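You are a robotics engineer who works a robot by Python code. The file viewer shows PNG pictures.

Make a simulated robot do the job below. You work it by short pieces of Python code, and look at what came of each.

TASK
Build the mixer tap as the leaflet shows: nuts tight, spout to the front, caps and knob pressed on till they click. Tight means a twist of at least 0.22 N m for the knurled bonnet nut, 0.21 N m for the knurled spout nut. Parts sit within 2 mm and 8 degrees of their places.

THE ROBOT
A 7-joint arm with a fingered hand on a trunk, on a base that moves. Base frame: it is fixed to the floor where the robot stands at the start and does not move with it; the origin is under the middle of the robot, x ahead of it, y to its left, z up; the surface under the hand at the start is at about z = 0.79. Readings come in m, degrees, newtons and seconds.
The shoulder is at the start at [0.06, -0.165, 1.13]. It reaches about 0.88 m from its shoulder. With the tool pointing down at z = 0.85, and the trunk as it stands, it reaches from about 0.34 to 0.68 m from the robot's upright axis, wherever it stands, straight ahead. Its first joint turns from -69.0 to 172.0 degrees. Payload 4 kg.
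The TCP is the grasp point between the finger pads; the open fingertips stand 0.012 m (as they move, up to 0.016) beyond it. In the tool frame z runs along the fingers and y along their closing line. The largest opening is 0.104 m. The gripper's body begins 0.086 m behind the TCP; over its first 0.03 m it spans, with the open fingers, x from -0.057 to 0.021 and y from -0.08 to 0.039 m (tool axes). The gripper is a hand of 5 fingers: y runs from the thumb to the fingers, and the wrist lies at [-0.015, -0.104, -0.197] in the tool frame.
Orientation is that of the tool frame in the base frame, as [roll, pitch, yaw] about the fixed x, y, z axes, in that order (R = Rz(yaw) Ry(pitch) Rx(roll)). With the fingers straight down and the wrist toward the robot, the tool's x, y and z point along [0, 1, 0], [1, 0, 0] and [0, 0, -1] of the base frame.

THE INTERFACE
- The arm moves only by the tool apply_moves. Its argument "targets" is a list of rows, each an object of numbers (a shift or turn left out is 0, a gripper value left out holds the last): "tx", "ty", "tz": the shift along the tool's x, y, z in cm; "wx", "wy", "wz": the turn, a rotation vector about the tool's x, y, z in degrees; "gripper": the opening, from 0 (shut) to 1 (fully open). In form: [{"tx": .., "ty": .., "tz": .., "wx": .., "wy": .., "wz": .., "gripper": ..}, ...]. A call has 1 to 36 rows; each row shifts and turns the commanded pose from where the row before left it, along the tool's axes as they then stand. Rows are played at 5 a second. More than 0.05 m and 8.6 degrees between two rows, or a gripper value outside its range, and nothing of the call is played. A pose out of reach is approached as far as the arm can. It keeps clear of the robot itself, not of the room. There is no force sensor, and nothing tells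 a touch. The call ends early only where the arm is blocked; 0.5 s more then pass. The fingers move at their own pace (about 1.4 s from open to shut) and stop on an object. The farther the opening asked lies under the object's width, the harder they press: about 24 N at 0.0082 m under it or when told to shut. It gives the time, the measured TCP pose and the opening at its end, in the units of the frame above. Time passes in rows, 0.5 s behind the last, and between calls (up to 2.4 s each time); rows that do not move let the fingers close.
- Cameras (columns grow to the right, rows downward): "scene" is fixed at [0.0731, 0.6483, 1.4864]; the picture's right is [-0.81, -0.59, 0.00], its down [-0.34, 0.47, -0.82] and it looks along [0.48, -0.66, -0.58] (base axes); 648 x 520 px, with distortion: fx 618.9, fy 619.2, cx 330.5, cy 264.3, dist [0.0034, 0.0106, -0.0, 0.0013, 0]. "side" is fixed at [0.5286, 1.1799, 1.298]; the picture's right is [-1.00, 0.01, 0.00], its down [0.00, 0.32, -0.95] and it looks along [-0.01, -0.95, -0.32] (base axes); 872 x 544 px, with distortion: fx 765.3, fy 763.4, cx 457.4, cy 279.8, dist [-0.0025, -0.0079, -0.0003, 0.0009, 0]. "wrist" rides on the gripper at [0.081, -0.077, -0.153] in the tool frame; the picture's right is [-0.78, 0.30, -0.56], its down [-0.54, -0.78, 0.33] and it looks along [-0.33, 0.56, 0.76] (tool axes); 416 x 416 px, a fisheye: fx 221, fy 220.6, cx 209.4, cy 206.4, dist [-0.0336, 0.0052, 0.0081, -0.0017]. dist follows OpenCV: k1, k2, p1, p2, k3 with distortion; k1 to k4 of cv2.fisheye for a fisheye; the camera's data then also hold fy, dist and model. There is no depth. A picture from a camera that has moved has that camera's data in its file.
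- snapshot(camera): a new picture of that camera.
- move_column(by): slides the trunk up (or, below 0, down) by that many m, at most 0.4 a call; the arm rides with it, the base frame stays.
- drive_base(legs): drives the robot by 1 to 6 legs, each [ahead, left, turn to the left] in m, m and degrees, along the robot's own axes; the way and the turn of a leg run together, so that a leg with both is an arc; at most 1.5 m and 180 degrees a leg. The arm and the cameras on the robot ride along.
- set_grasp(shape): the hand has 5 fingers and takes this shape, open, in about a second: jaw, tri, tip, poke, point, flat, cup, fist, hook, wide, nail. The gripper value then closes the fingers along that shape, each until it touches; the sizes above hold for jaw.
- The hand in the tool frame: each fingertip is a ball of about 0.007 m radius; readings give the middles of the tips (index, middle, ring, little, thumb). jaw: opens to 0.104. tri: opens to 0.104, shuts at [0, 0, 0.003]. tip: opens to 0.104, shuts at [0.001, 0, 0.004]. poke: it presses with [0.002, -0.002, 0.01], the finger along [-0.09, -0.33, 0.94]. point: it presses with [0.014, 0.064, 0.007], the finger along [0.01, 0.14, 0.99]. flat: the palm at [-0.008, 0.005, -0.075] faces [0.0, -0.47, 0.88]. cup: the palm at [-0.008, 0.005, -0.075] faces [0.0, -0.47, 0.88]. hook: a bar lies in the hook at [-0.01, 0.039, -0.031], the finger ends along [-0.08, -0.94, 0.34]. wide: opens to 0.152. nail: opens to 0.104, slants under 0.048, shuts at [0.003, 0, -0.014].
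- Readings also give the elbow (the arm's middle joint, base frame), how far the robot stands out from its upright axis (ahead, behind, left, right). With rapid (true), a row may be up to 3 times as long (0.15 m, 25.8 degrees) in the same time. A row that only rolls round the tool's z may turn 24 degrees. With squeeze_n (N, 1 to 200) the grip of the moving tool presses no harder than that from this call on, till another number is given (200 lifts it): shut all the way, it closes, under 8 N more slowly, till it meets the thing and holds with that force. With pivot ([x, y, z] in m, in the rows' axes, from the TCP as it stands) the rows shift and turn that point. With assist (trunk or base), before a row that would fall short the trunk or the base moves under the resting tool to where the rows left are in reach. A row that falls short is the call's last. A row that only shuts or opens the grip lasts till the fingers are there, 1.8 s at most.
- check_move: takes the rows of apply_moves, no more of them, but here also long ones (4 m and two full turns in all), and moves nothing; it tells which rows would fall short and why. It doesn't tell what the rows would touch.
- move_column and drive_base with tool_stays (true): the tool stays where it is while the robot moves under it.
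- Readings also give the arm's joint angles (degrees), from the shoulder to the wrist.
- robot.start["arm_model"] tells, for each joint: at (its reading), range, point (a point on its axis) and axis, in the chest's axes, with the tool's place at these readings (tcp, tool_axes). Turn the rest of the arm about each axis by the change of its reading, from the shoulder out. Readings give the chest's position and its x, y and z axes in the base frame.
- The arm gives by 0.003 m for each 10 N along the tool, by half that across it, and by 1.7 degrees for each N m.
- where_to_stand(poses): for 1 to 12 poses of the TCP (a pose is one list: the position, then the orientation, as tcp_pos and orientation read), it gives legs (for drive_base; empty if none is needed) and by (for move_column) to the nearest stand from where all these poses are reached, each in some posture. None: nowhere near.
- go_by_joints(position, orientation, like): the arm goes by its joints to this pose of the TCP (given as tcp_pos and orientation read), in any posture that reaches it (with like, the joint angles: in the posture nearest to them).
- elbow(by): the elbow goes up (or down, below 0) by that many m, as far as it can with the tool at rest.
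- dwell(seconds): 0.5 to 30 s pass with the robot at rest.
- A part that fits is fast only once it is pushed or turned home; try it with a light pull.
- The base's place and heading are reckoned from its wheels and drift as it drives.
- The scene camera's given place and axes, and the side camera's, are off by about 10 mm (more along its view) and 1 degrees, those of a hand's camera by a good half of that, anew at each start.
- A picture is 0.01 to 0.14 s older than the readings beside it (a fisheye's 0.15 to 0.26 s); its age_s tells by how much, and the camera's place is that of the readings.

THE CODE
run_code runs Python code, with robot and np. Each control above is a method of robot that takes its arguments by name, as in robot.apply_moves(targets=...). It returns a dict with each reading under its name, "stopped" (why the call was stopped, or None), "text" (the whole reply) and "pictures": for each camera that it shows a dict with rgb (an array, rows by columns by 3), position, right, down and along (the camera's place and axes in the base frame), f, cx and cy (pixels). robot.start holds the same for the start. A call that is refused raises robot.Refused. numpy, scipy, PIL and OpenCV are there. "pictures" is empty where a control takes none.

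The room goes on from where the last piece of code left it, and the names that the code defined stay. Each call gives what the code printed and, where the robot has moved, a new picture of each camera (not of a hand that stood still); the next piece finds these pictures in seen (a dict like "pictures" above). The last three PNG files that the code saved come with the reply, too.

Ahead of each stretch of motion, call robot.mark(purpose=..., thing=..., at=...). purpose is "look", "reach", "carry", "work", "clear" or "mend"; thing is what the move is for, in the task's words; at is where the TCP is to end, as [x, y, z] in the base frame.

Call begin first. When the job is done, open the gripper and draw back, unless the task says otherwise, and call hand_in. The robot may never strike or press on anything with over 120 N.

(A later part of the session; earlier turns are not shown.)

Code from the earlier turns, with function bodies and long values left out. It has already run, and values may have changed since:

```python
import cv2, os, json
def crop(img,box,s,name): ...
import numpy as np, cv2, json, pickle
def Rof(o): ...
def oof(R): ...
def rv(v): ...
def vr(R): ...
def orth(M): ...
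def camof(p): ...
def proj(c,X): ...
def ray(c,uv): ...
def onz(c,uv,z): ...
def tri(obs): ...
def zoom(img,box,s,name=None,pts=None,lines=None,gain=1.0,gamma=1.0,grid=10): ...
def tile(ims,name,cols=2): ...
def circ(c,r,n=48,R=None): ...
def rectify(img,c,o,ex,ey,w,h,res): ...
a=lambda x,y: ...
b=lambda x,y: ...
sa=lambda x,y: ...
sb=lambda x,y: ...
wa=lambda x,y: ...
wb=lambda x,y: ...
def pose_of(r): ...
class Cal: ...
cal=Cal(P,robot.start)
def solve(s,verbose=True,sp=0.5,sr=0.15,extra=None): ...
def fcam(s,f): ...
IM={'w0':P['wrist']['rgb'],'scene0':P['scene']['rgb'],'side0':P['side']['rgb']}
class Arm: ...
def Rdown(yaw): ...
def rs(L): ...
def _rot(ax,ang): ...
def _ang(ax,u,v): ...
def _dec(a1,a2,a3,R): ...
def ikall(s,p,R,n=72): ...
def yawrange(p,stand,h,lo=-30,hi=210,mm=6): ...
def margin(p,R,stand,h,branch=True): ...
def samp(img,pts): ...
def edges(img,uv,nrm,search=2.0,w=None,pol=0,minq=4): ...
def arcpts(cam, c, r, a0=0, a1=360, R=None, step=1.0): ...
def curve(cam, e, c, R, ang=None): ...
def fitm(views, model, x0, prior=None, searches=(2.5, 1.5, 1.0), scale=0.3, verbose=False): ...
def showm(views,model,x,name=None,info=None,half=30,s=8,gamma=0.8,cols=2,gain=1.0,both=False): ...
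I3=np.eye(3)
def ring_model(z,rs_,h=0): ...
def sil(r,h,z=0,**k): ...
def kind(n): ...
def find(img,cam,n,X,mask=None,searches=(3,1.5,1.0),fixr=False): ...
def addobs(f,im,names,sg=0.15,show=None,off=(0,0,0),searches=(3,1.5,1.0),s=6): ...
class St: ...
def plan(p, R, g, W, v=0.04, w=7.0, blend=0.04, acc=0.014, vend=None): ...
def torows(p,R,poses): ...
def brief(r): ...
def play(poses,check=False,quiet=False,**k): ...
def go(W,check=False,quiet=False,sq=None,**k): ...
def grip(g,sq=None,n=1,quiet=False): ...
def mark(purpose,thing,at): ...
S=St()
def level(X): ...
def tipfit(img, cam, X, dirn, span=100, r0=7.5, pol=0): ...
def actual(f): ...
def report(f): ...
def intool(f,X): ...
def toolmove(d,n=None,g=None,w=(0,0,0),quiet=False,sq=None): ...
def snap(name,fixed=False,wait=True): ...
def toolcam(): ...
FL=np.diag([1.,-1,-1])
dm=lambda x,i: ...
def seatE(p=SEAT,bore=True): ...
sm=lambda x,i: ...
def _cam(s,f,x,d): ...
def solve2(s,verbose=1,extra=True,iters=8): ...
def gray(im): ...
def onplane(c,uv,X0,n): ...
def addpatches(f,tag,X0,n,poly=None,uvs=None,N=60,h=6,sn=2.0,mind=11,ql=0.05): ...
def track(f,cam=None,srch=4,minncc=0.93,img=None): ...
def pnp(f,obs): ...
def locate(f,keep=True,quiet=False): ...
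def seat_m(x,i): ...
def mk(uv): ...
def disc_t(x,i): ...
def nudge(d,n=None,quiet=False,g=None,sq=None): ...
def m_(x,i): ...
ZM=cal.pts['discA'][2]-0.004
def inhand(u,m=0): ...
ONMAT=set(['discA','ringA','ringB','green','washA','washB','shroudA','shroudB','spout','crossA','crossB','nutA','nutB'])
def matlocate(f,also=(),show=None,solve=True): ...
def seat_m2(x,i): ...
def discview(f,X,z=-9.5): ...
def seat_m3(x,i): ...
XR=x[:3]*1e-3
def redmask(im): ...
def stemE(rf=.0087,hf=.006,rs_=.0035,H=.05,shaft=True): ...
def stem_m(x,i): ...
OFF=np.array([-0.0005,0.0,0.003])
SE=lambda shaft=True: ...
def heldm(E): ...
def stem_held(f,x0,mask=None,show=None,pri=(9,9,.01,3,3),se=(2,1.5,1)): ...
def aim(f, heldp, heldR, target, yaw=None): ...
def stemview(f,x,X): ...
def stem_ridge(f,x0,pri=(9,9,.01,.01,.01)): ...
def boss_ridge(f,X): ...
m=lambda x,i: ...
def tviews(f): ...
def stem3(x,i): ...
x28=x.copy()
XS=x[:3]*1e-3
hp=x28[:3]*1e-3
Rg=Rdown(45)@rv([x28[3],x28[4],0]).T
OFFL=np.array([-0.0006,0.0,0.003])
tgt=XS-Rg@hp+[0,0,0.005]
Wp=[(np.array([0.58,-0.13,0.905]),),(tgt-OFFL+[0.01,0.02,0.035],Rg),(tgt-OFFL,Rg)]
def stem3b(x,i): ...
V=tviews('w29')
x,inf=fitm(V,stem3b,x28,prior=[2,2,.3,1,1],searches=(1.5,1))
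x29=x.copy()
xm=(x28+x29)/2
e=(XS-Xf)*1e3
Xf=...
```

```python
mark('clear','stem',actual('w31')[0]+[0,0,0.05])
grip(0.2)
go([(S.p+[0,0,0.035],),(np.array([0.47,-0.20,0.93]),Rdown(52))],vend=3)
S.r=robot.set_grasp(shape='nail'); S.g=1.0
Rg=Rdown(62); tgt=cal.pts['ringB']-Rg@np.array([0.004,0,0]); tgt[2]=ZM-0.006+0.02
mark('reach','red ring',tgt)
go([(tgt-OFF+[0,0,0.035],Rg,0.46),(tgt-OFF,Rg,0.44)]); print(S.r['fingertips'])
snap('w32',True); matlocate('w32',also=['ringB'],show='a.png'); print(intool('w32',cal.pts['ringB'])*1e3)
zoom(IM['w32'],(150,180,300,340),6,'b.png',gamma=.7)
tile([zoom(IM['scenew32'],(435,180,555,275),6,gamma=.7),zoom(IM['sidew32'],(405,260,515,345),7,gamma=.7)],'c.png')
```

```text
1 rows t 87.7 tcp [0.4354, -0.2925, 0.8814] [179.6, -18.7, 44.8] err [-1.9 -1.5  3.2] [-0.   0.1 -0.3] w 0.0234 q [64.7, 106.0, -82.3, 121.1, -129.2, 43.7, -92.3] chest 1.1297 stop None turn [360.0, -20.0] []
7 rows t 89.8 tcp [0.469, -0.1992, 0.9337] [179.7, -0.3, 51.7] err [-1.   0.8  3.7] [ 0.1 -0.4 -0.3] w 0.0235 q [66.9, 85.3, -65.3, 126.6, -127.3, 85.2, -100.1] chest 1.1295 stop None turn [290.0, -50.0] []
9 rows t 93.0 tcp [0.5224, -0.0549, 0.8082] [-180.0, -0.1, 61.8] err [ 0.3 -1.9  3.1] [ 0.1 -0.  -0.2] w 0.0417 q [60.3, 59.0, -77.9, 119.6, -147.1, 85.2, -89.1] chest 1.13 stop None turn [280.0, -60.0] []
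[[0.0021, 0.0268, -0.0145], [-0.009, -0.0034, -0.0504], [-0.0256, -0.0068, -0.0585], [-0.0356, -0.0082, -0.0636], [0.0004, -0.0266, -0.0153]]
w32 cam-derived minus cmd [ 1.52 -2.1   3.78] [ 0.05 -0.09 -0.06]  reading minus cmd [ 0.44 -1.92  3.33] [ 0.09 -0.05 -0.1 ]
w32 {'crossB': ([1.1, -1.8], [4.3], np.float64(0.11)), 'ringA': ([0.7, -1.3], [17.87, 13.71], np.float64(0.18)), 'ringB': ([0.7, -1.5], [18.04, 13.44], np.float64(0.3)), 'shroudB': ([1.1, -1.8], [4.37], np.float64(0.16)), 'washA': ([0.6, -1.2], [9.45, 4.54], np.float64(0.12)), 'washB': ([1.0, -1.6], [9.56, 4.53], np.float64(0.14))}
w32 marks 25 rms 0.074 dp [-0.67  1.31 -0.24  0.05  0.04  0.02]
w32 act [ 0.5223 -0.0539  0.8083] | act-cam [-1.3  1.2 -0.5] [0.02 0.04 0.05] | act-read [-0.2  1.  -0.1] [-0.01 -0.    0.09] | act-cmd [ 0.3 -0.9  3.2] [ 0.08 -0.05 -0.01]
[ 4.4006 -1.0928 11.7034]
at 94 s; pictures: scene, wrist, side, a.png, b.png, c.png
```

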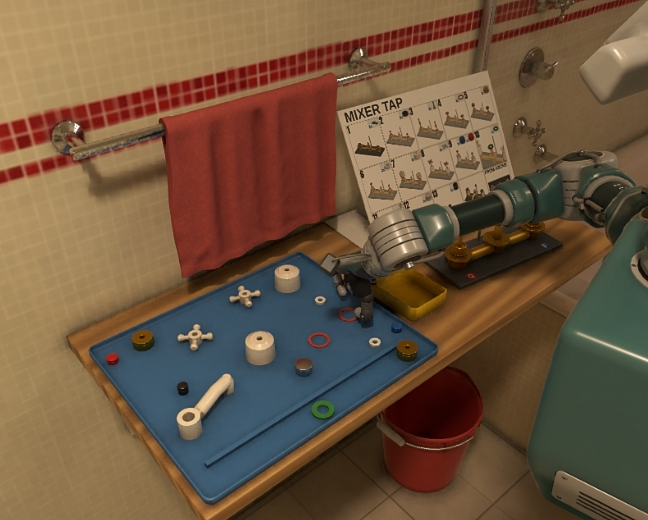

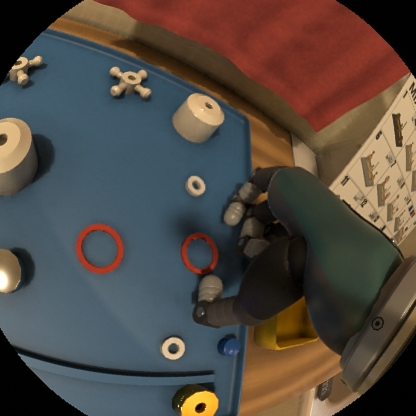

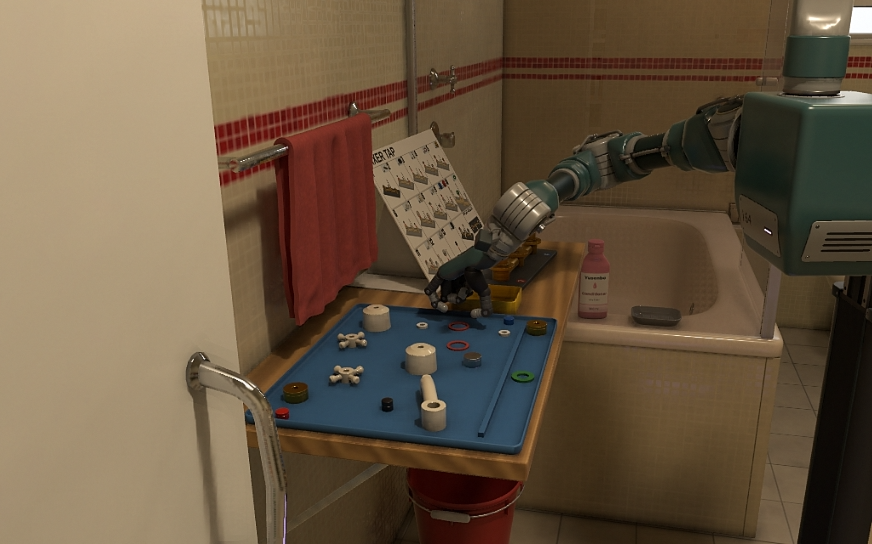

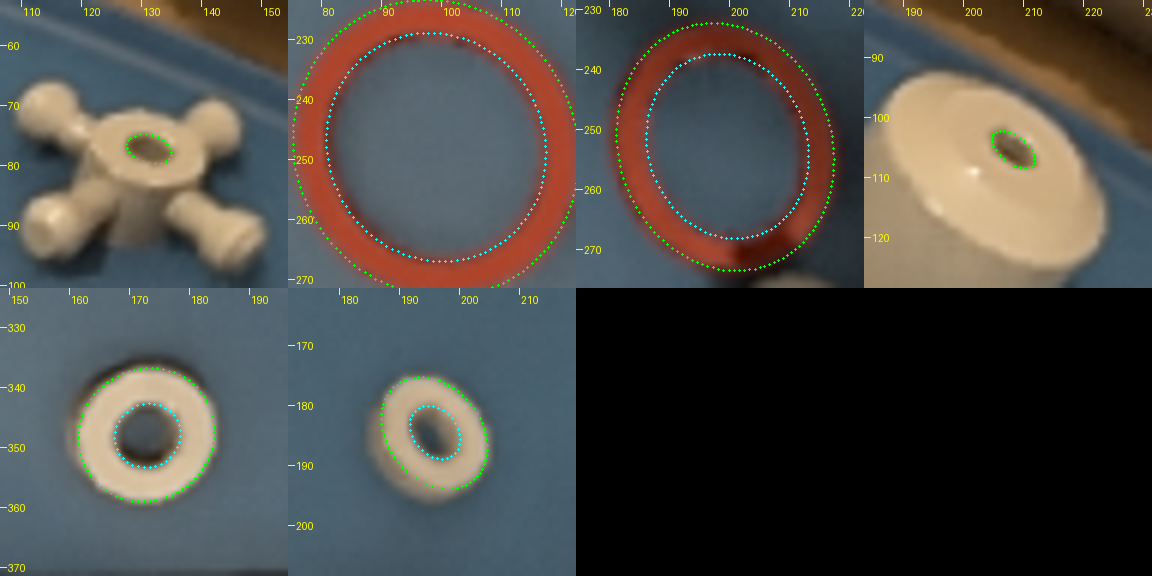

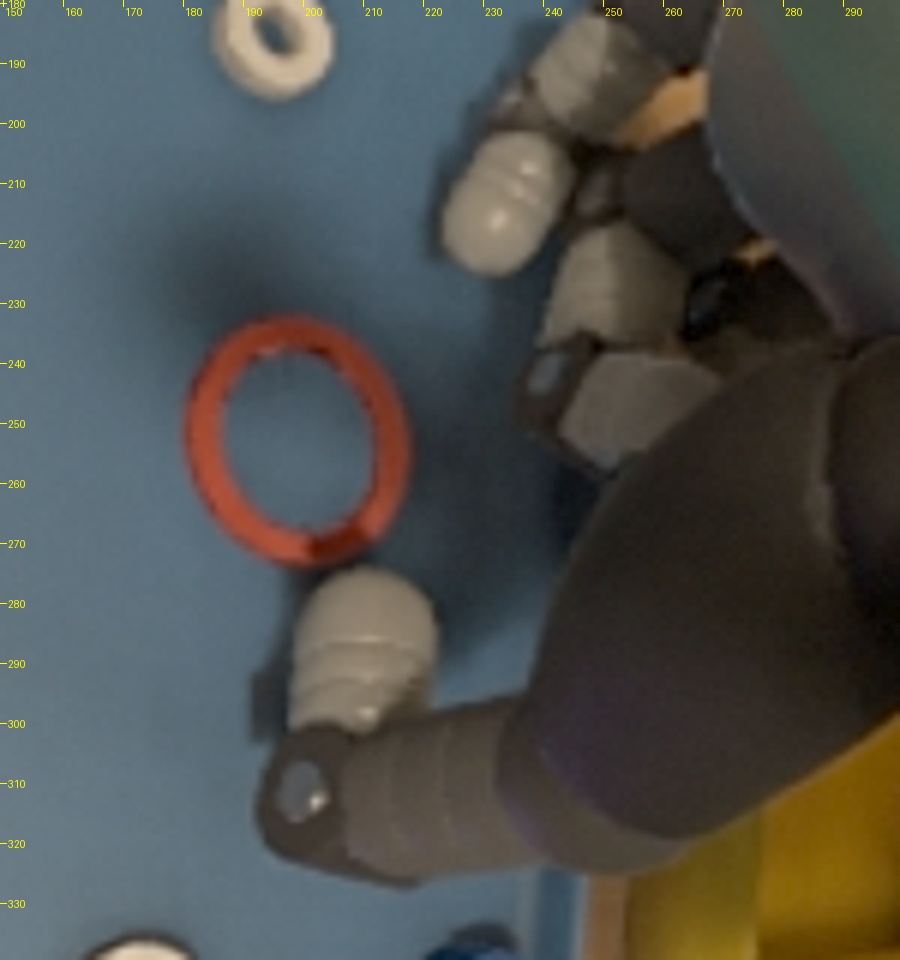

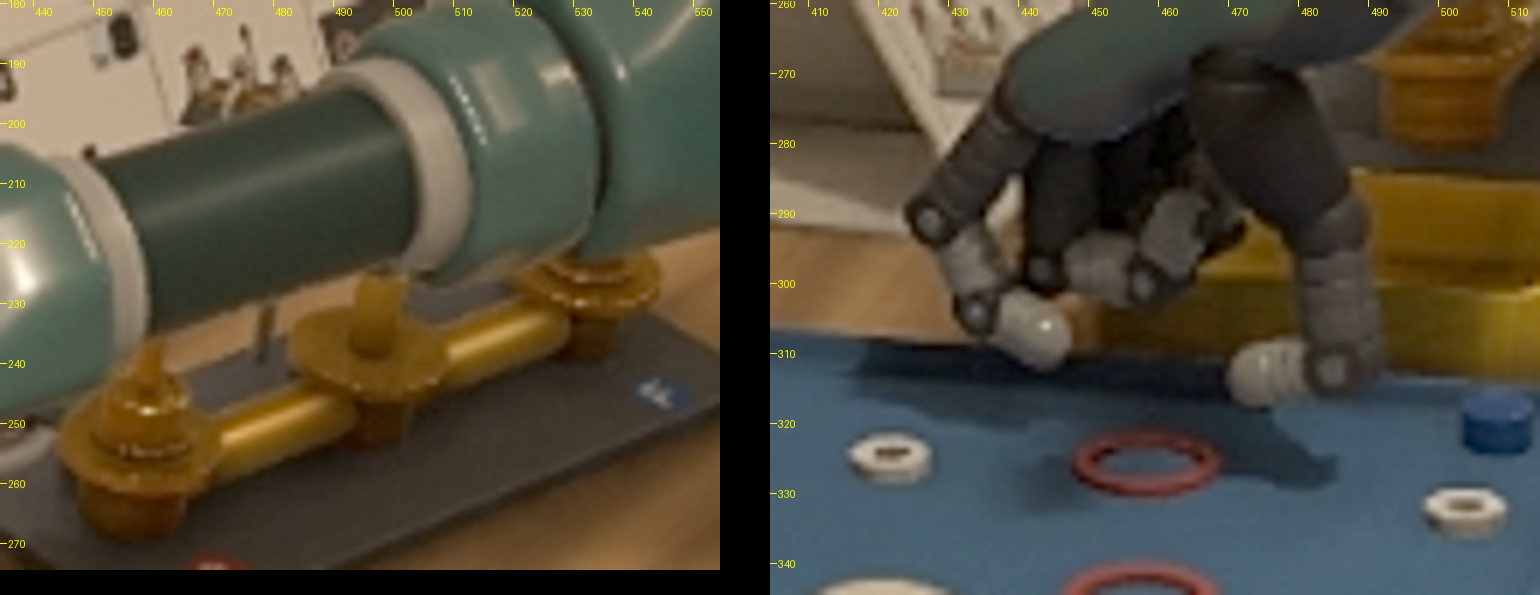

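```python
def down(d,v=0.010,acc=0.005):
    d=np.array(d,float)*1e-3; return go([(S.p+S.R@(d*[1,1,.55]),),(S.p+S.R@d,)],v=v,acc=acc)
ZM=(cal.pts['discA'][2]+cal.pts['discB'][2])/2-0.004; print(ZM,cal.pts['ringB'])
d=intool('w32',[*cal.pts['ringB'][:2],ZM])*1e3-np.array([3.8,-0.3,-6.8]); print(d)
mark('reach','red ring',actual('w32')[0]+S.R@d*1e-3)
down(d)
r=grip(0,sq=5,n=2)
snap('w33'); ONMAT.discard('ringB'); matlocate('w33'); mb=intool('w33',[*cal.pts['ringB'][:2],ZM])*1e3; print('mat in tool',mb)
mark('carry','red ring',S.p+[0,0,0.032])
r=toolmove([0,0,-32],4)
snap('w34',True); matlocate('w34')
tile([zoom(IM[f],(185,210,255,290),9,gamma=.6) for f in('w33','w34')],'a.png')
tile([zoom(IM['scenew34'],(315,260,385,330),9,gamma=.7),zoom(IM['sidew34'],(425,270,495,340),9,gamma=.7)],'c.png')
```

```text
0.7941296638548753 [ 0.5234 -0.0495  0.7966]
[ 0.5965 -0.7931 20.9804]
4 rows t 94.7 tcp [0.521, -0.0517, 0.7882] [-180.0, -0.1, 61.8] err [-0.6  0.4  4.1] [ 0.1 -0.  -0.2] w 0.0446 q [58.3, 58.1, -79.1, 117.9, -149.6, 83.3, -87.9] chest 1.1301 stop None turn [290.0, -60.0] []
2 rows t 95.6 tcp [0.521, -0.0522, 0.787] [179.9, -0.1, 61.8] err [-0.6 -0.1  2.9] [ 0.  -0.1 -0.2] w 0.0322 q [58.2, 58.1, -79.2, 118.0, -149.9, 83.3, -87.8] chest 1.13 stop None turn [290.0, -60.0] []
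w33 cam-derived minus cmd [ 0.32 -0.96  3.18] [ 0.11 -0.12 -0.06]  reading minus cmd [-0.84 -0.02  2.71] [ 0.09 -0.05 -0.2 ]
w33 {'crossB': ([0.9, -0.4], [4.44], np.float64(0.12)), 'ringA': ([-0.4, -0.1], [17.94, 13.79], np.float64(0.2)), 'shroudB': ([0.6, -1.0], [4.47], np.float64(0.15)), 'washA': ([-0.8, -0.3], [9.49, 4.51], np.float64(0.14)), 'washB': ([-0.0, -0.7], [9.57, 4.47], np.float64(0.21))}
w33 marks 18 rms 0.075 dp [ 0.51  0.05 -0.69 -0.   -0.    0.02]
w33 act [ 0.5219 -0.0525  0.7864] | act-cam [-0.1  0.6 -0.8] [0.01 0.02 0.02] | act-read [ 1.1 -0.4 -0.4] [ 0.03 -0.05  0.16] | act-cmd [ 0.2 -0.4  2.3] [ 0.12 -0.1  -0.04]
mat in tool [ 3.4328 -0.0576 -7.7017]
4 rows t 97.4 tcp [0.5208, -0.0524, 0.8192] [-180.0, -0.1, 61.8] err [-0.8 -0.3  3.1] [ 0.1 -0.  -0.2] w 0.0283 q [61.0, 59.1, -77.2, 120.4, -146.1, 86.4, -89.4] chest 1.13 stop None turn [280.0, -60.0] []
w34 cam-derived minus cmd [ 0.29 -0.45  2.13] [ 0.07 -0.09 -0.03]  reading minus cmd [-0.84 -0.32  3.01] [ 0.09 -0.05 -0.2 ]
w34 {'crossB': ([1.5, -0.3], [4.21], np.float64(0.1)), 'nutB': ([-0.8, -0.7], [16.9], np.float64(0.2)), 'ringA': ([0.2, -0.3], [17.93, 13.81], np.float64(0.17)), 'shroudA': ([0.4, 0.0], [4.71], np.float64(0.16)), 'shroudB': ([1.5, -1.2], [4.48], np.float64(0.13)), 'washA': ([-0.3, -0.6], [9.49, 4.52], np.float64(0.11)), 'washB': ([0.6, -0.9], [9.62, 4.51], np.float64(0.2))}
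w34 marks 29 rms 0.062 dp [-0.02  0.24 -0.98  0.03  0.03 -0.01]
w34 act [ 0.5213 -0.0522  0.8178] | act-cam [-0.6  0.3 -0.5] [ 0.03  0.04 -0.01] | act-read [ 0.5  0.2 -1.3] [0.01 0.   0.16] | act-cmd [-0.3 -0.2  1.7] [ 0.1  -0.05 -0.04]
at 98 s; pictures: scene, wrist, side, a.png, c.png
```

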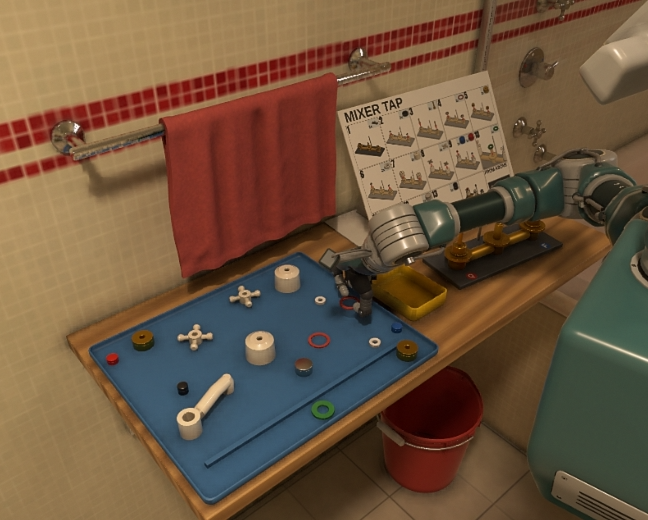

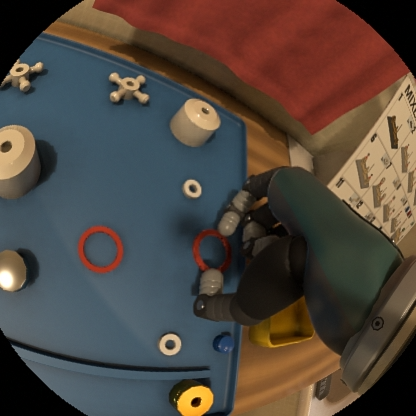

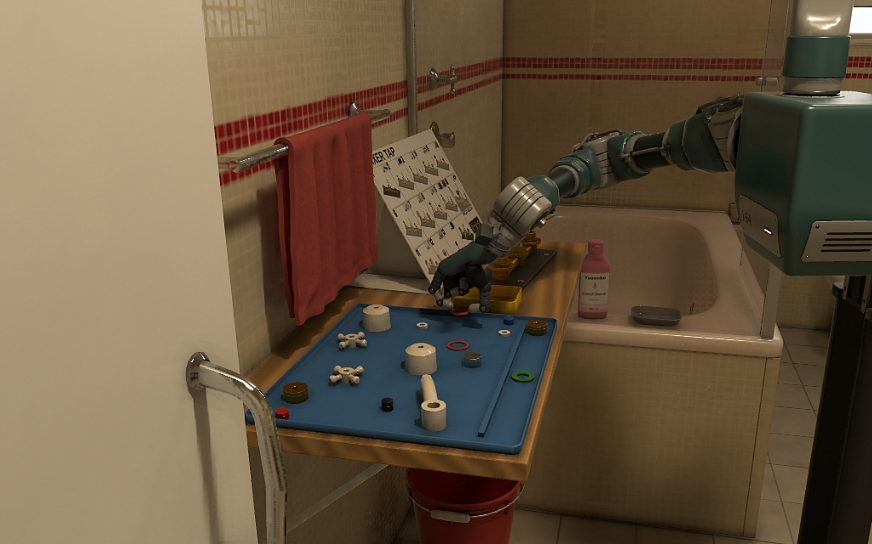

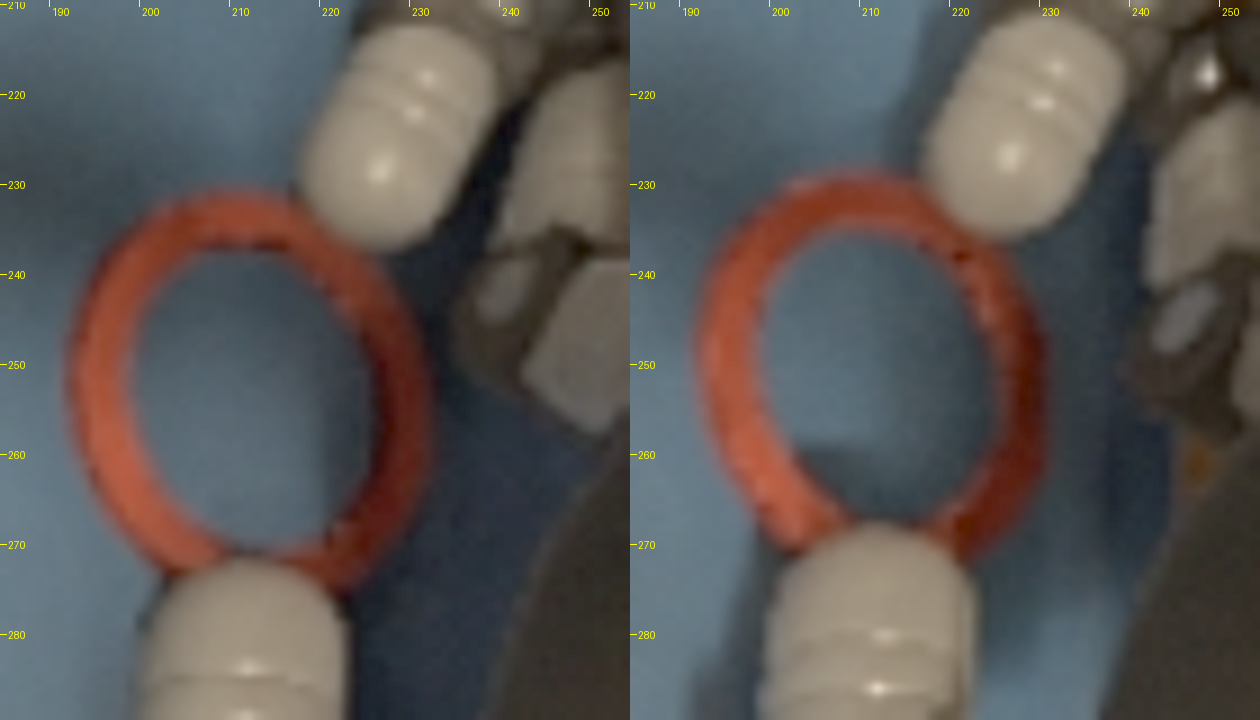

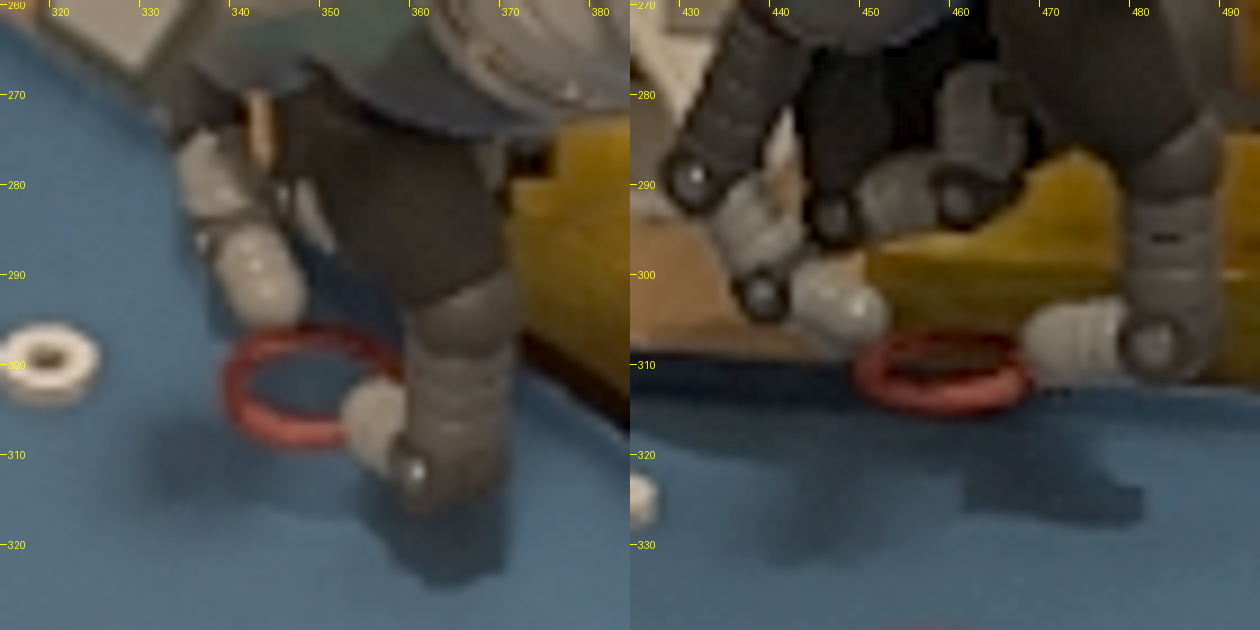

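```python
def tipmask(f,idx=(224.5,227),thb=(212,279),ri=10.5,rt=12.5):
    return lambda uv:(np.hypot(uv[:,0]-idx[0],uv[:,1]-idx[1])>ri)&(np.hypot(uv[:,0]-thb[0],uv[:,1]-thb[1])>rt)
RW=(1,-.3,-.3)
def ring3(ro=.0178,ri=.0135,h=.0026):
    def m(x,i):
        R=rv([x[3],x[4],0])@FL; c=np.array(x[:3])*1e-3   # bottom middle
        E=[dict(r=ro,z=h,a=(100,260),w=RW,pol=-1),dict(r=ro,z=0,a=(-80,80),w=RW,pol=-1),dict(r=ri,z=h,a=(-80,80),w=RW,pol=1),dict(r=ri,z=0,a=(100,260),w=RW,pol=1)]
        return c,R,E
    return m
# check on the ring still lying on the mat
Vm=[(IM[f],cal.cam(f)) for f in('w32','w34','w12')]+[(IM['scene0'],cal.cam('scene')),(IM['side0'],cal.cam('side'))]
mm=lambda x,i:(np.array([x[0],x[1],x[2]])*1e-3,I3,ring3(*(np.array(x[3:6])*1e-3))([0]*5,i)[2])
x,inf=fitm(Vm,mm,list(cal.pts['ringA'][:2]*1e3)+[ZM*1e3,17.8,13.5,2.6],searches=(1.5,1)); print(x,cal.pts['ringA'],inf['rms']); RG=x[3:6]*1e-3
V=tviews('w34'); V[0]=V[0]+(tipmask('w34',(226,226.5),(212,279)),)
x,inf=fitm(V,ring3(*RG),[3.5,0.5,-6.5,0,0],searches=(2.5,1.5,1)); print(x,inf['sd'],inf['rms']); x34=x.copy()
ims=showm(V,ring3(*RG),x,half=26,s=10,gamma=.6)
x,inf=fitm(V[:1],ring3(*RG),x34,searches=(1.5,1)); print(x,inf['sd'],inf['rms'])
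def coll(x,i):
    X=XS if i<3 else XR
    return X,I3,[dict(r=x[0]*1e-3,z=-x[1]*1e-3,a=(0,110),pol=2,q=3),dict(r=x[2]*1e-3,z=-x[3]*1e-3,a=(0,90),pol=2,q=3),dict(r=x[4]*1e-3,z=-x[5]*1e-3,a=(0,70),pol=2,q=3)]
V=[(IM[f],cal.cam(f)) for f in('w7','w8','w29','w15','w22')]
x,inf=fitm(V,coll,[16,14,25.7,17,12.3,.3],searches=(2,1.5,1)); print('collar',x,inf['sd'],inf['rms'])
ims+=showm(V,coll,x,half=26,s=10,gamma=.6)[:3]; tile(ims,'a.png',3)
cs=cal.cam('scene'); cd=cal.cam('side')
L=lambda c:[proj(c,circ(XS-[0,0,x[1]*1e-3],x[0]*1e-3,32)),proj(c,circ(XS-[0,0,x[3]*1e-3],x[2]*1e-3,40)),proj(c,circ(XS,.0127,32))]
tile([zoom(IM['scene0'],(440,235,475,270),16,gamma=.6),zoom(IM['scene0'],(440,235,475,270),16,gamma=.6,lines=L(cs)),zoom(IM['side0'],(484,248,519,283),16,gamma=.6),zoom(IM['side0'],(484,248,519,283),16,gamma=.6,lines=L(cd))],'b.png')
```

```text
[525.705   34.5511 795.811   17.7689  13.6864   1.3699] [0.5257 0.0345 0.7967] 0.19361115065363116
[ 4.0389 -3.122  -6.8037  3.5202  0.3018] [0.1675 0.1709 0.2906 0.5162 0.5749] 0.535850136132368
[ 5.3821 -4.3764 -9.3636  3.5208  2.2205] [0.612  0.5602 1.1026 0.6453 1.0303] 0.47455175094381347
collar [15.4054 14.2888 24.8262 18.6762  8.9089  5.895 ] [0.086  0.2624 0.1251 0.3786 0.3286 0.7158] 0.3277192643202512
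at 98 s; pictures: a.png, b.png
```

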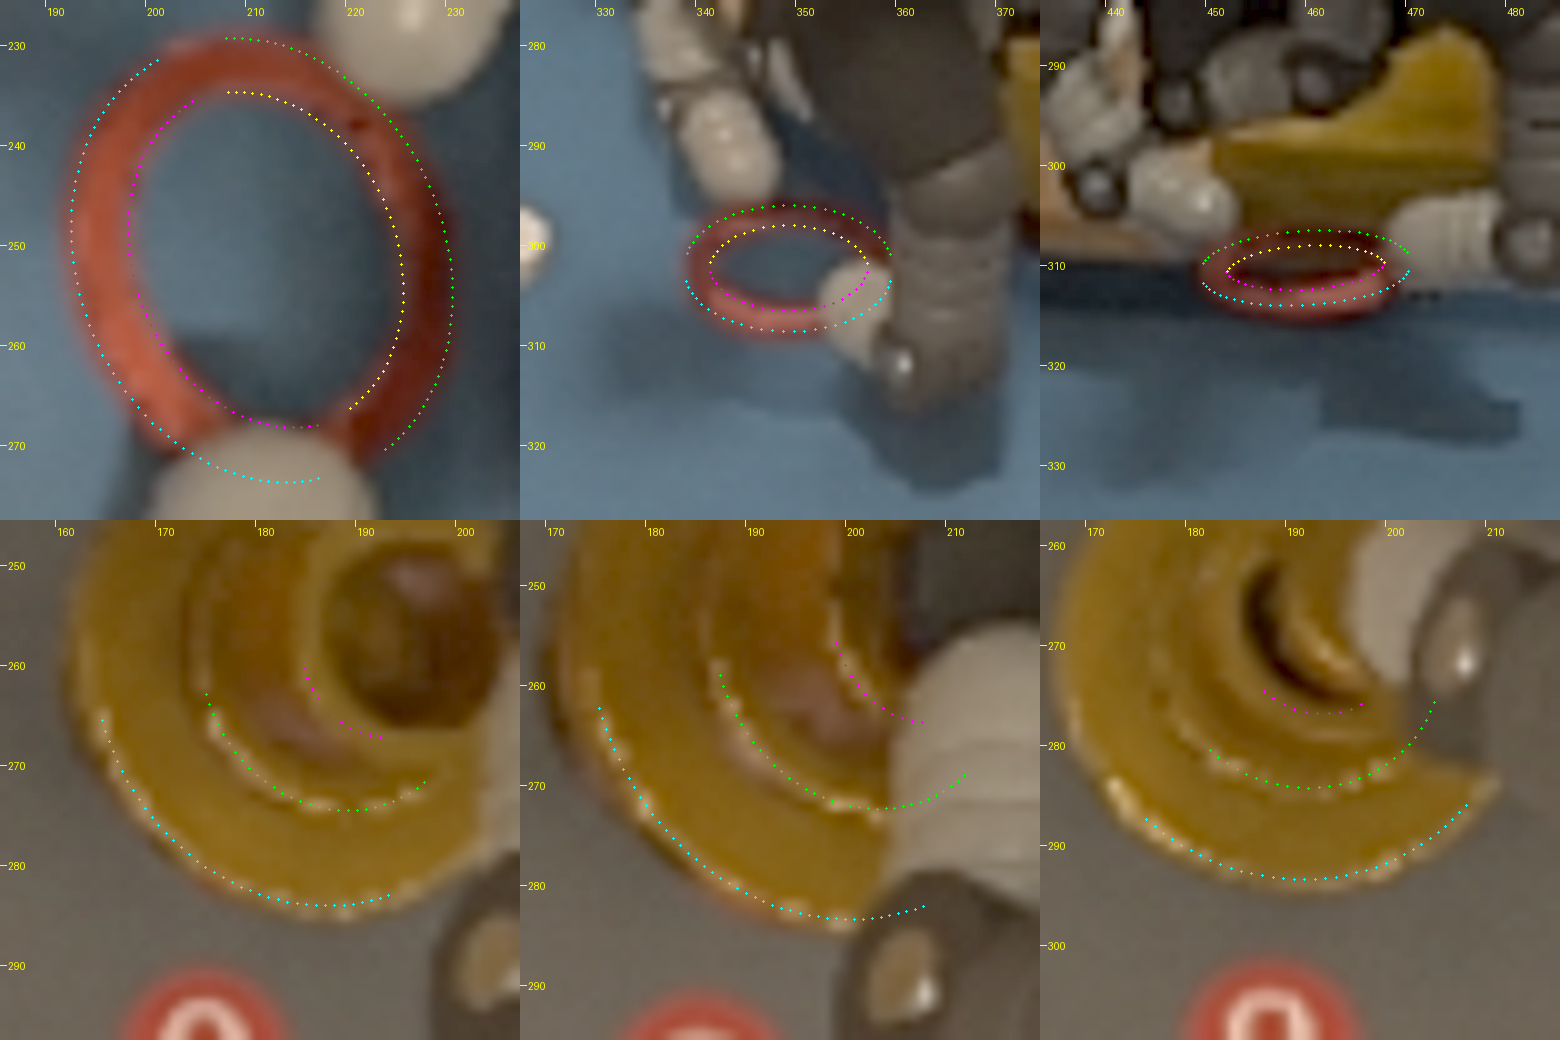

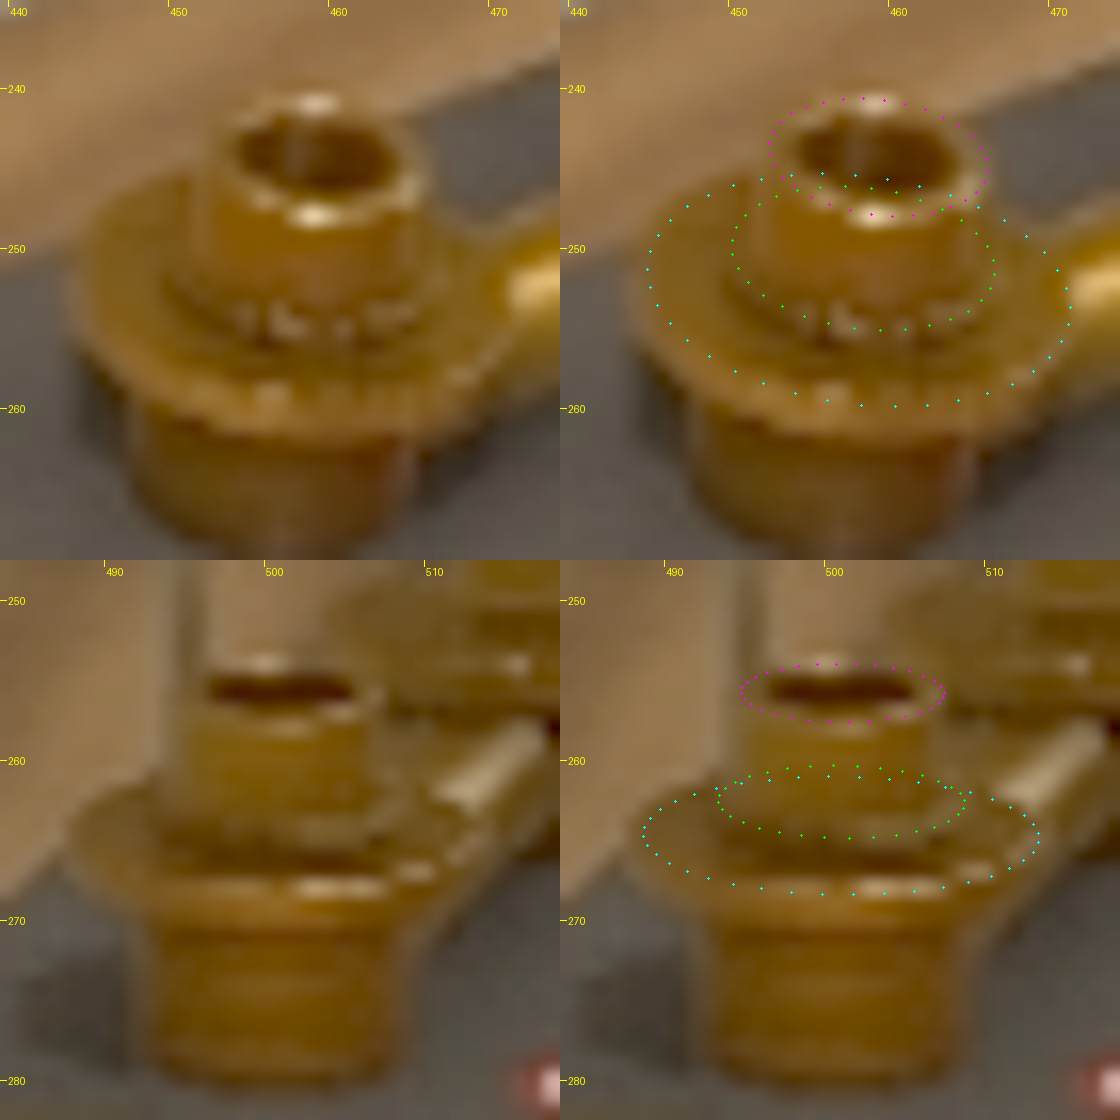

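```python
def ring3(ro=.0178,ri=.0135,h=.0026,w=(-.2,.4,1),s=1):
    def m(x,i):
        R=rv([x[3],x[4],0])@FL; c=np.array(x[:3])*1e-3   # bottom middle
        E=[dict(r=ro,z=h,a=(100,260),w=w,pol=s),dict(r=ro,z=0,a=(-80,80),w=w,pol=s),dict(r=ri,z=h,a=(-80,80),w=w,pol=-s),dict(r=ri,z=0,a=(100,260),w=w,pol=-s)]
        E[2],E[3]=dict(r=ri,z=0,a=(100,260),w=w,pol=-s),dict(r=ri,z=h,a=(-80,80),w=w,pol=-s)
        return c,R,E
    return m
mm=lambda x,i:(np.array([x[0],x[1],x[2]])*1e-3,I3,ring3(*(np.array(x[3:6])*1e-3))([0]*5,i)[2])
x,inf=fitm(Vm,mm,list(cal.pts['ringA'][:2]*1e3)+[ZM*1e3,17.8,13.5,2.6],searches=(1.5,1)); print(x,cal.pts['ringA'],inf['rms']); RG=x[3:6]*1e-3
for f,mk_ in(('w33',tipmask(0,(227.5,228),(211.5,283))),('w34',tipmask(0,(226,226.5),(212,279)))):
    x,inf=fitm([(IM[f],toolcam(),mk_)],ring3(*RG),[3.5,-1,-7,0,0],searches=(2.5,1.5,1)); print(f,x,inf['sd'],inf['rms'])
V=tviews('w34'); V[0]=V[0]+(mk_,); V[1]=V[1]+(lambda uv:(uv[:,0]<351)|(uv[:,1]<300),); V[2]=V[2]+(lambda uv:(uv[:,0]<466)&(uv[:,1]>310.5),)
x,inf=fitm(V,ring3(*RG),x,searches=(1.5,1)); print(x,inf['sd'],inf['rms'],inf['per']); x34=x.copy()
showm(V,ring3(*RG),x,'a.png',half=26,s=10,gamma=.6,cols=3);
```

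```text
[525.9881  34.0951 793.8253  18.1898  13.199    1.0231] [0.5257 0.0345 0.7967] 0.2605014145209446
w33 [ 3.7451 -5.1068 -7.6753  0.1848 -0.8271] [0.3961 0.3715 0.7551 0.7561 0.6395] 0.2649935170513978
w34 [ 3.0668 -2.0463 -5.0996  2.6702 -3.5987] [0.4952 0.4695 0.9125 0.8203 0.8606] 0.40972932478283186
[ 2.2712 -1.294  -3.6987  1.1176 -4.5234] [0.1623 0.1545 0.2621 0.7736 0.5362] 0.39644387782883145 [(0, 0, 49, -0.11), (0, 1, 40, 0.04), (0, 2, 40, 0.42), (0, 3, 33, 0.04), (1, 0, 22, 0.62), (1, 1, 15, -0.19), (1, 2, 17, -0.01), (1, 3, 9, 0.52), (2, 1, 21, 0.11), (2, 3, 15, 0.1)]
at 98 s; pictures: a.png
```

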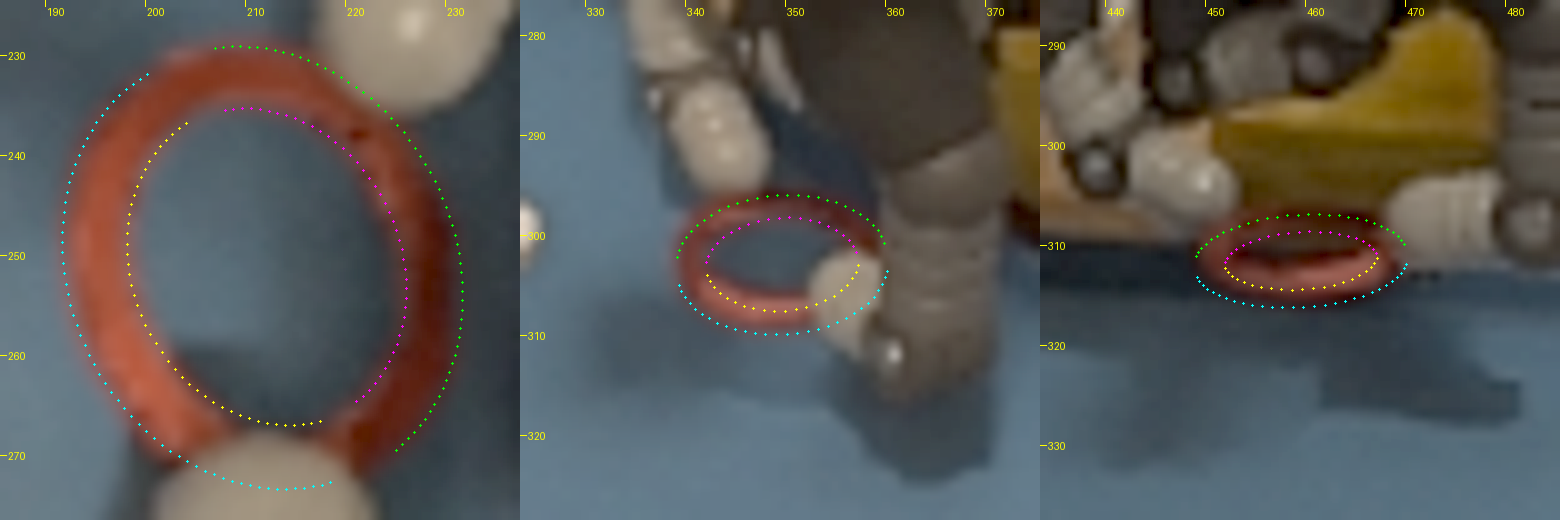

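```python
def redness(im):
    f=im.astype(np.float32); r=(f[...,0]-f[...,1])/(f[...,0]+f[...,1]+15); return np.repeat((np.clip(r,0.1,0.36)*400)[...,None],3,2)
def ringmid(rm=.0156,hw=.0021,h=.0026):
    def m(x,i):
        R=rv([x[3],x[4],0])@FL; c=np.array(x[:3])*1e-3; b=x[5+i]*1e-3   # middle of the ring
        E=[dict(r=rm+hw+b,z=h/2,a=(100,260),pol=-1),dict(r=rm+hw+b,z=-h/2,a=(-80,80),pol=-1),dict(r=rm-hw-b,z=-h/2,a=(100,260),pol=1),dict(r=rm-hw-b,z=h/2,a=(-80,80),pol=1)]
        return c,R,E
    return m
for f in('w32','w34','w12'):
    pa,Ra=actual(f); t0_=intool(f,cal.pts['ringA']-[0,0,.0013])*1e3
    V=tviews(f)[:(3 if f!='w12' else 2)]; V=[(redness(v[0]),v[1]) for v in V]
    x,inf=fitm(V,ringmid(),list(t0_)+[0,0,0,0,0],prior=[9]*3+[20,20,1,1,1],searches=(1.5,1)); print(f,(x[:3]-t0_).round(2),x[3:].round(2),inf['rms'])
V=tviews('w34'); V=[(redness(V[0][0]),V[0][1],tipmask(0,(226,226.5),(212,279))),(redness(V[1][0]),V[1][1],lambda uv:(uv[:,0]<351)|(uv[:,1]<300)),(redness(V[2][0]),V[2][1],lambda uv:(uv[:,0]<466))]
x,inf=fitm(V,ringmid(),[3,-2,-6,0,0,0,0,0],prior=[9]*3+[20,20,1,1,1],searches=(2.5,1.5,1)); print(x,inf['sd'],inf['rms'],inf['per']); x34=x.copy()
ims=showm([(np.clip(v[0]*1.6,0,255).astype(np.uint8),v[1]) for v in V],ringmid(),x,half=26,s=10,gamma=1)+showm(tviews('w34'),ringmid(),x,half=26,s=10,gamma=.6); tile(ims,'a.png',3)
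x,inf=fitm(V[:1],ringmid(),x34,prior=[9]*3+[20,20,1,1,1],searches=(1.5,1)); print(x,inf['sd'],inf['rms'])
x,inf=fitm([(redness(IM['w33']),toolcam(),tipmask(0,(227.5,228),(211.5,283)))],ringmid(),[3.5,-4,-9,0,0,0],prior=[9]*3+[20,20,1],searches=(2.5,1.5,1)); print(x,inf['sd'],inf['rms'])
```

```text
w32 [-0.17  0.15 -0.  ] [-0.47  0.62  0.22  0.12 -0.41] 0.18161872567404866
w34 [-0.06  0.21  0.  ] [-0.31  0.42  0.21  0.12 -0.37] 0.15985446386087973
w12 [-0.26  0.18 -0.06] [ 0.4  -0.28  0.13  0.08  0.  ] 0.1438472390271988
[ 3.704  -2.4424 -6.6834  1.3385 -1.5158  0.0951  0.1983  0.9496] [0.1471 0.153  0.2563 0.479  0.4229 0.04   0.1821 0.307 ] 0.25877920244096336 [(0, 0, 50, -0.02), (0, 1, 43, 0.02), (0, 2, 47, -0.0), (0, 3, 40, 0.06), (1, 0, 28, 0.04), (1, 1, 16, -0.11), (1, 2, 17, 0.05), (1, 3, 12, -0.94), (2, 0, 21, -0.0), (2, 1, 21, 0.36), (2, 2, 14, 0.08)]
[ 4.2796 -3.0032 -7.7546  1.8665 -0.6117  0.0798  0.1983  0.9496] [0.4167 0.431  0.8184 0.5654 0.6935 0.0458 1.3333 1.3333] 0.2589831088828015
[  4.6608  -6.2327 -10.8249   0.0089  -0.425    0.08  ] [0.3642 0.3178 0.6635 0.5963 0.5517 0.0409] 0.26479588996624326
at 98 s; pictures: a.png
```

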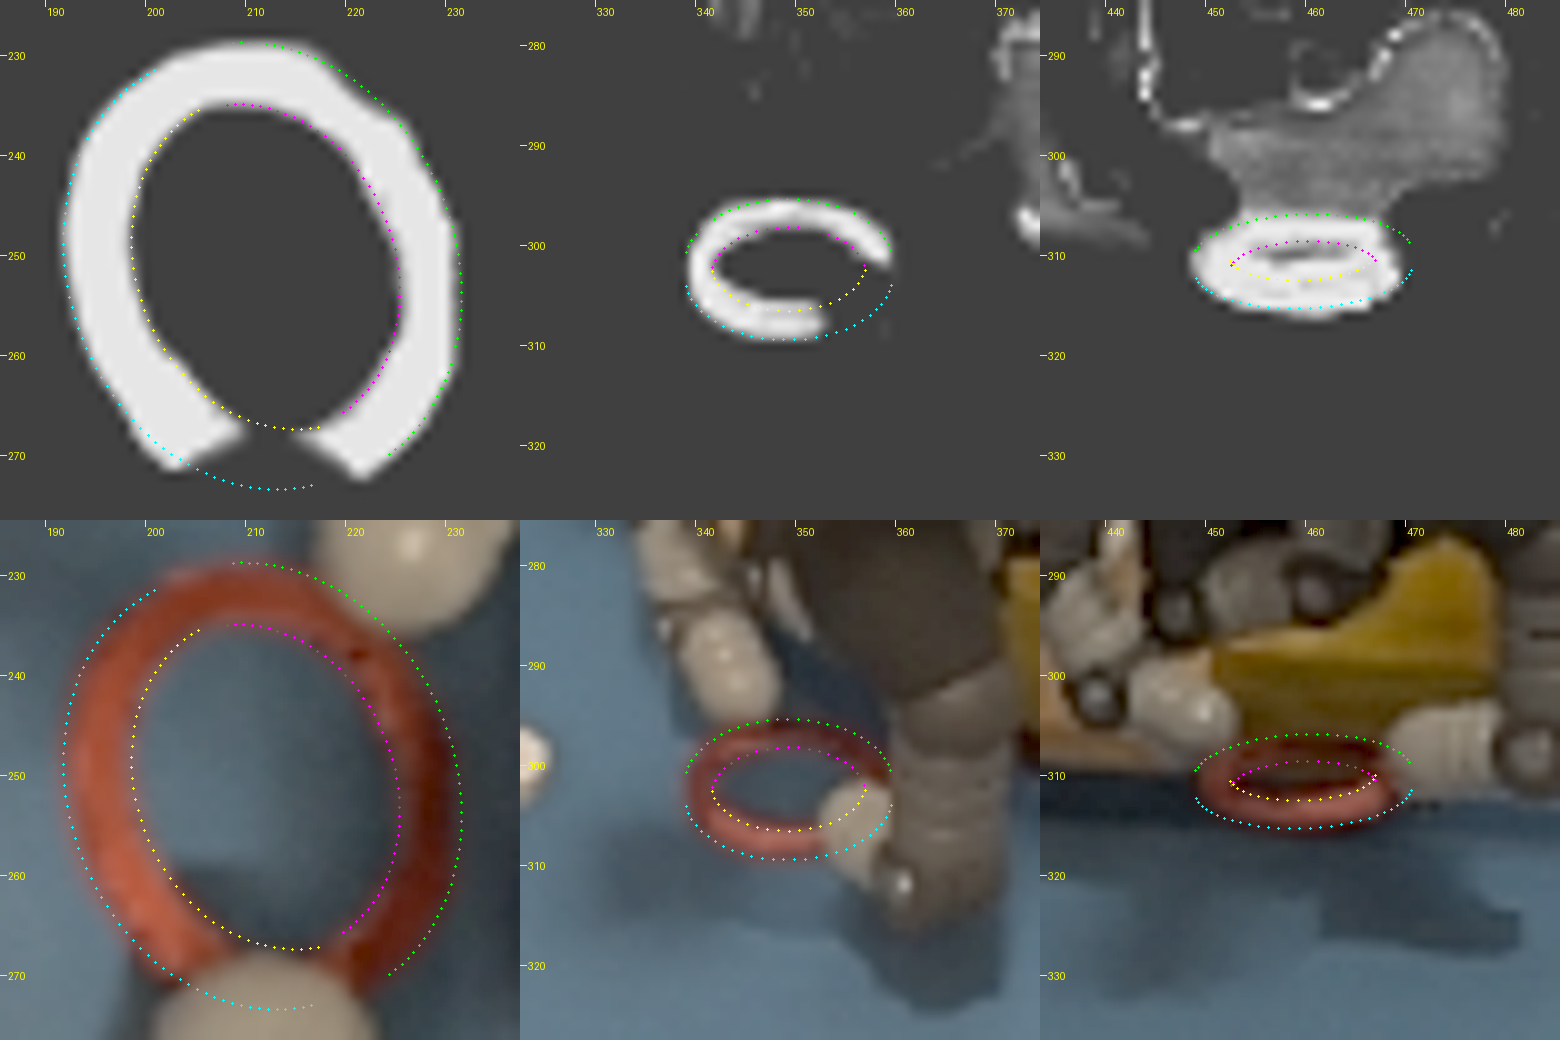

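```python
V=tviews('w34'); print('knuckle cap',tri([(V[0][1],(245.7,244.3)),(V[2][1],(461,292.2))]))
print('pip cap',tri([(V[0][1],(247,217.5)),(V[2][1],(446.8,293.7))]))
hp=x34[:3]*1e-3; Rg=Rdown(45)@rv([x34[3],x34[4],0]).T
tgt=XS-Rg@hp+[0,0,0.030]
Wp=[(S.p+[0,0,0.05],),(tgt-OFFL+[0.02,0.05,0.04],Rdown(47)),(tgt-OFFL+[0,0,0.035],Rg),(tgt-OFFL,Rg)]
mark('carry','red ring',tgt); go(Wp,blend=0.025)
snap('w35',True); addobs('w35','w35',['C']); locate('w35'); report('w35')
def ring_held(f,x0,masks,pri=(3,3,1,3,3,.3,.3,.3),n=3):
    V=[(redness(v[0]),v[1],m) for v,m in zip(tviews(f)[:n],masks)]
    x,inf=fitm(V,ringmid(),x0,prior=pri,searches=(2,1.5,1)); print(f,'ring',x.round(2),inf['sd'].round(2),round(inf['rms'],2))
    return x,showm(tviews(f),ringmid(),x,half=28,s=9,gamma=.6)
TM=tipmask(0,(226,226.5),(212,279))
x35,ims=ring_held('w35',x34,[TM,None,None],n=1); tile(ims,'a.png',3)
zoom(IM['w35'],(170,205,270,305),10,'b.png',gamma=.6)
pa,Ra=actual('w35'); print('seat - ring',(XS-(pa+Ra@x35[:3]*1e-3))*1e3)
```

```text
knuckle cap (array([-0.002 , -0.0014, -0.0383]), [array([-0.099 ,  0.6078]), array([-0.236 , -0.0807])])
pip cap (array([-0.0031,  0.026 , -0.0305]), [array([ 0.1539, -0.4443]), array([0.1806, 0.1113])])
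12 rows t 101.4 tcp [0.4348, -0.2937, 0.8729] [178.5, -1.2, 45.0] err [-0.3  0.5  3.4] [-0.3  0.1 -0. ] w 0.0282 q [58.4, 97.9, -72.9, 121.8, -133.7, 65.6, -96.0] chest 1.1299 stop None turn [300.0, -40.0] []
w35 cam-derived minus cmd [0.42 0.62 3.52] [-0.24  0.31  0.02]  reading minus cmd [-0.36  0.31  3.4 ] [-0.34  0.11 -0.02]
w35 {'C': ([-0.1, -0.0], [10.08], np.float64(0.08))}
w35 marks 117 rms 0.041 dp [ 0.1   0.13  0.08  0.03 -0.06  0.04]
w35 act [ 0.4352 -0.2936  0.873 ] | act-cam [-0.3 -0.   0. ] [ 0.03 -0.06  0.04] | act-read [0.5 0.3 0.1] [0.13 0.14 0.08] | act-cmd [0.1 0.6 3.5] [-0.21  0.25  0.06]
w35 ring [ 2.83 -2.08 -4.26 -2.04  1.26  0.99  0.2   0.95] [0.45 0.43 0.85 0.66 0.8  0.06 0.4  0.4 ] 0.29
seat - ring [ -0.4726   0.2559 -28.0786]
at 102 s; pictures: scene, wrist, side, a.png, b.png
```

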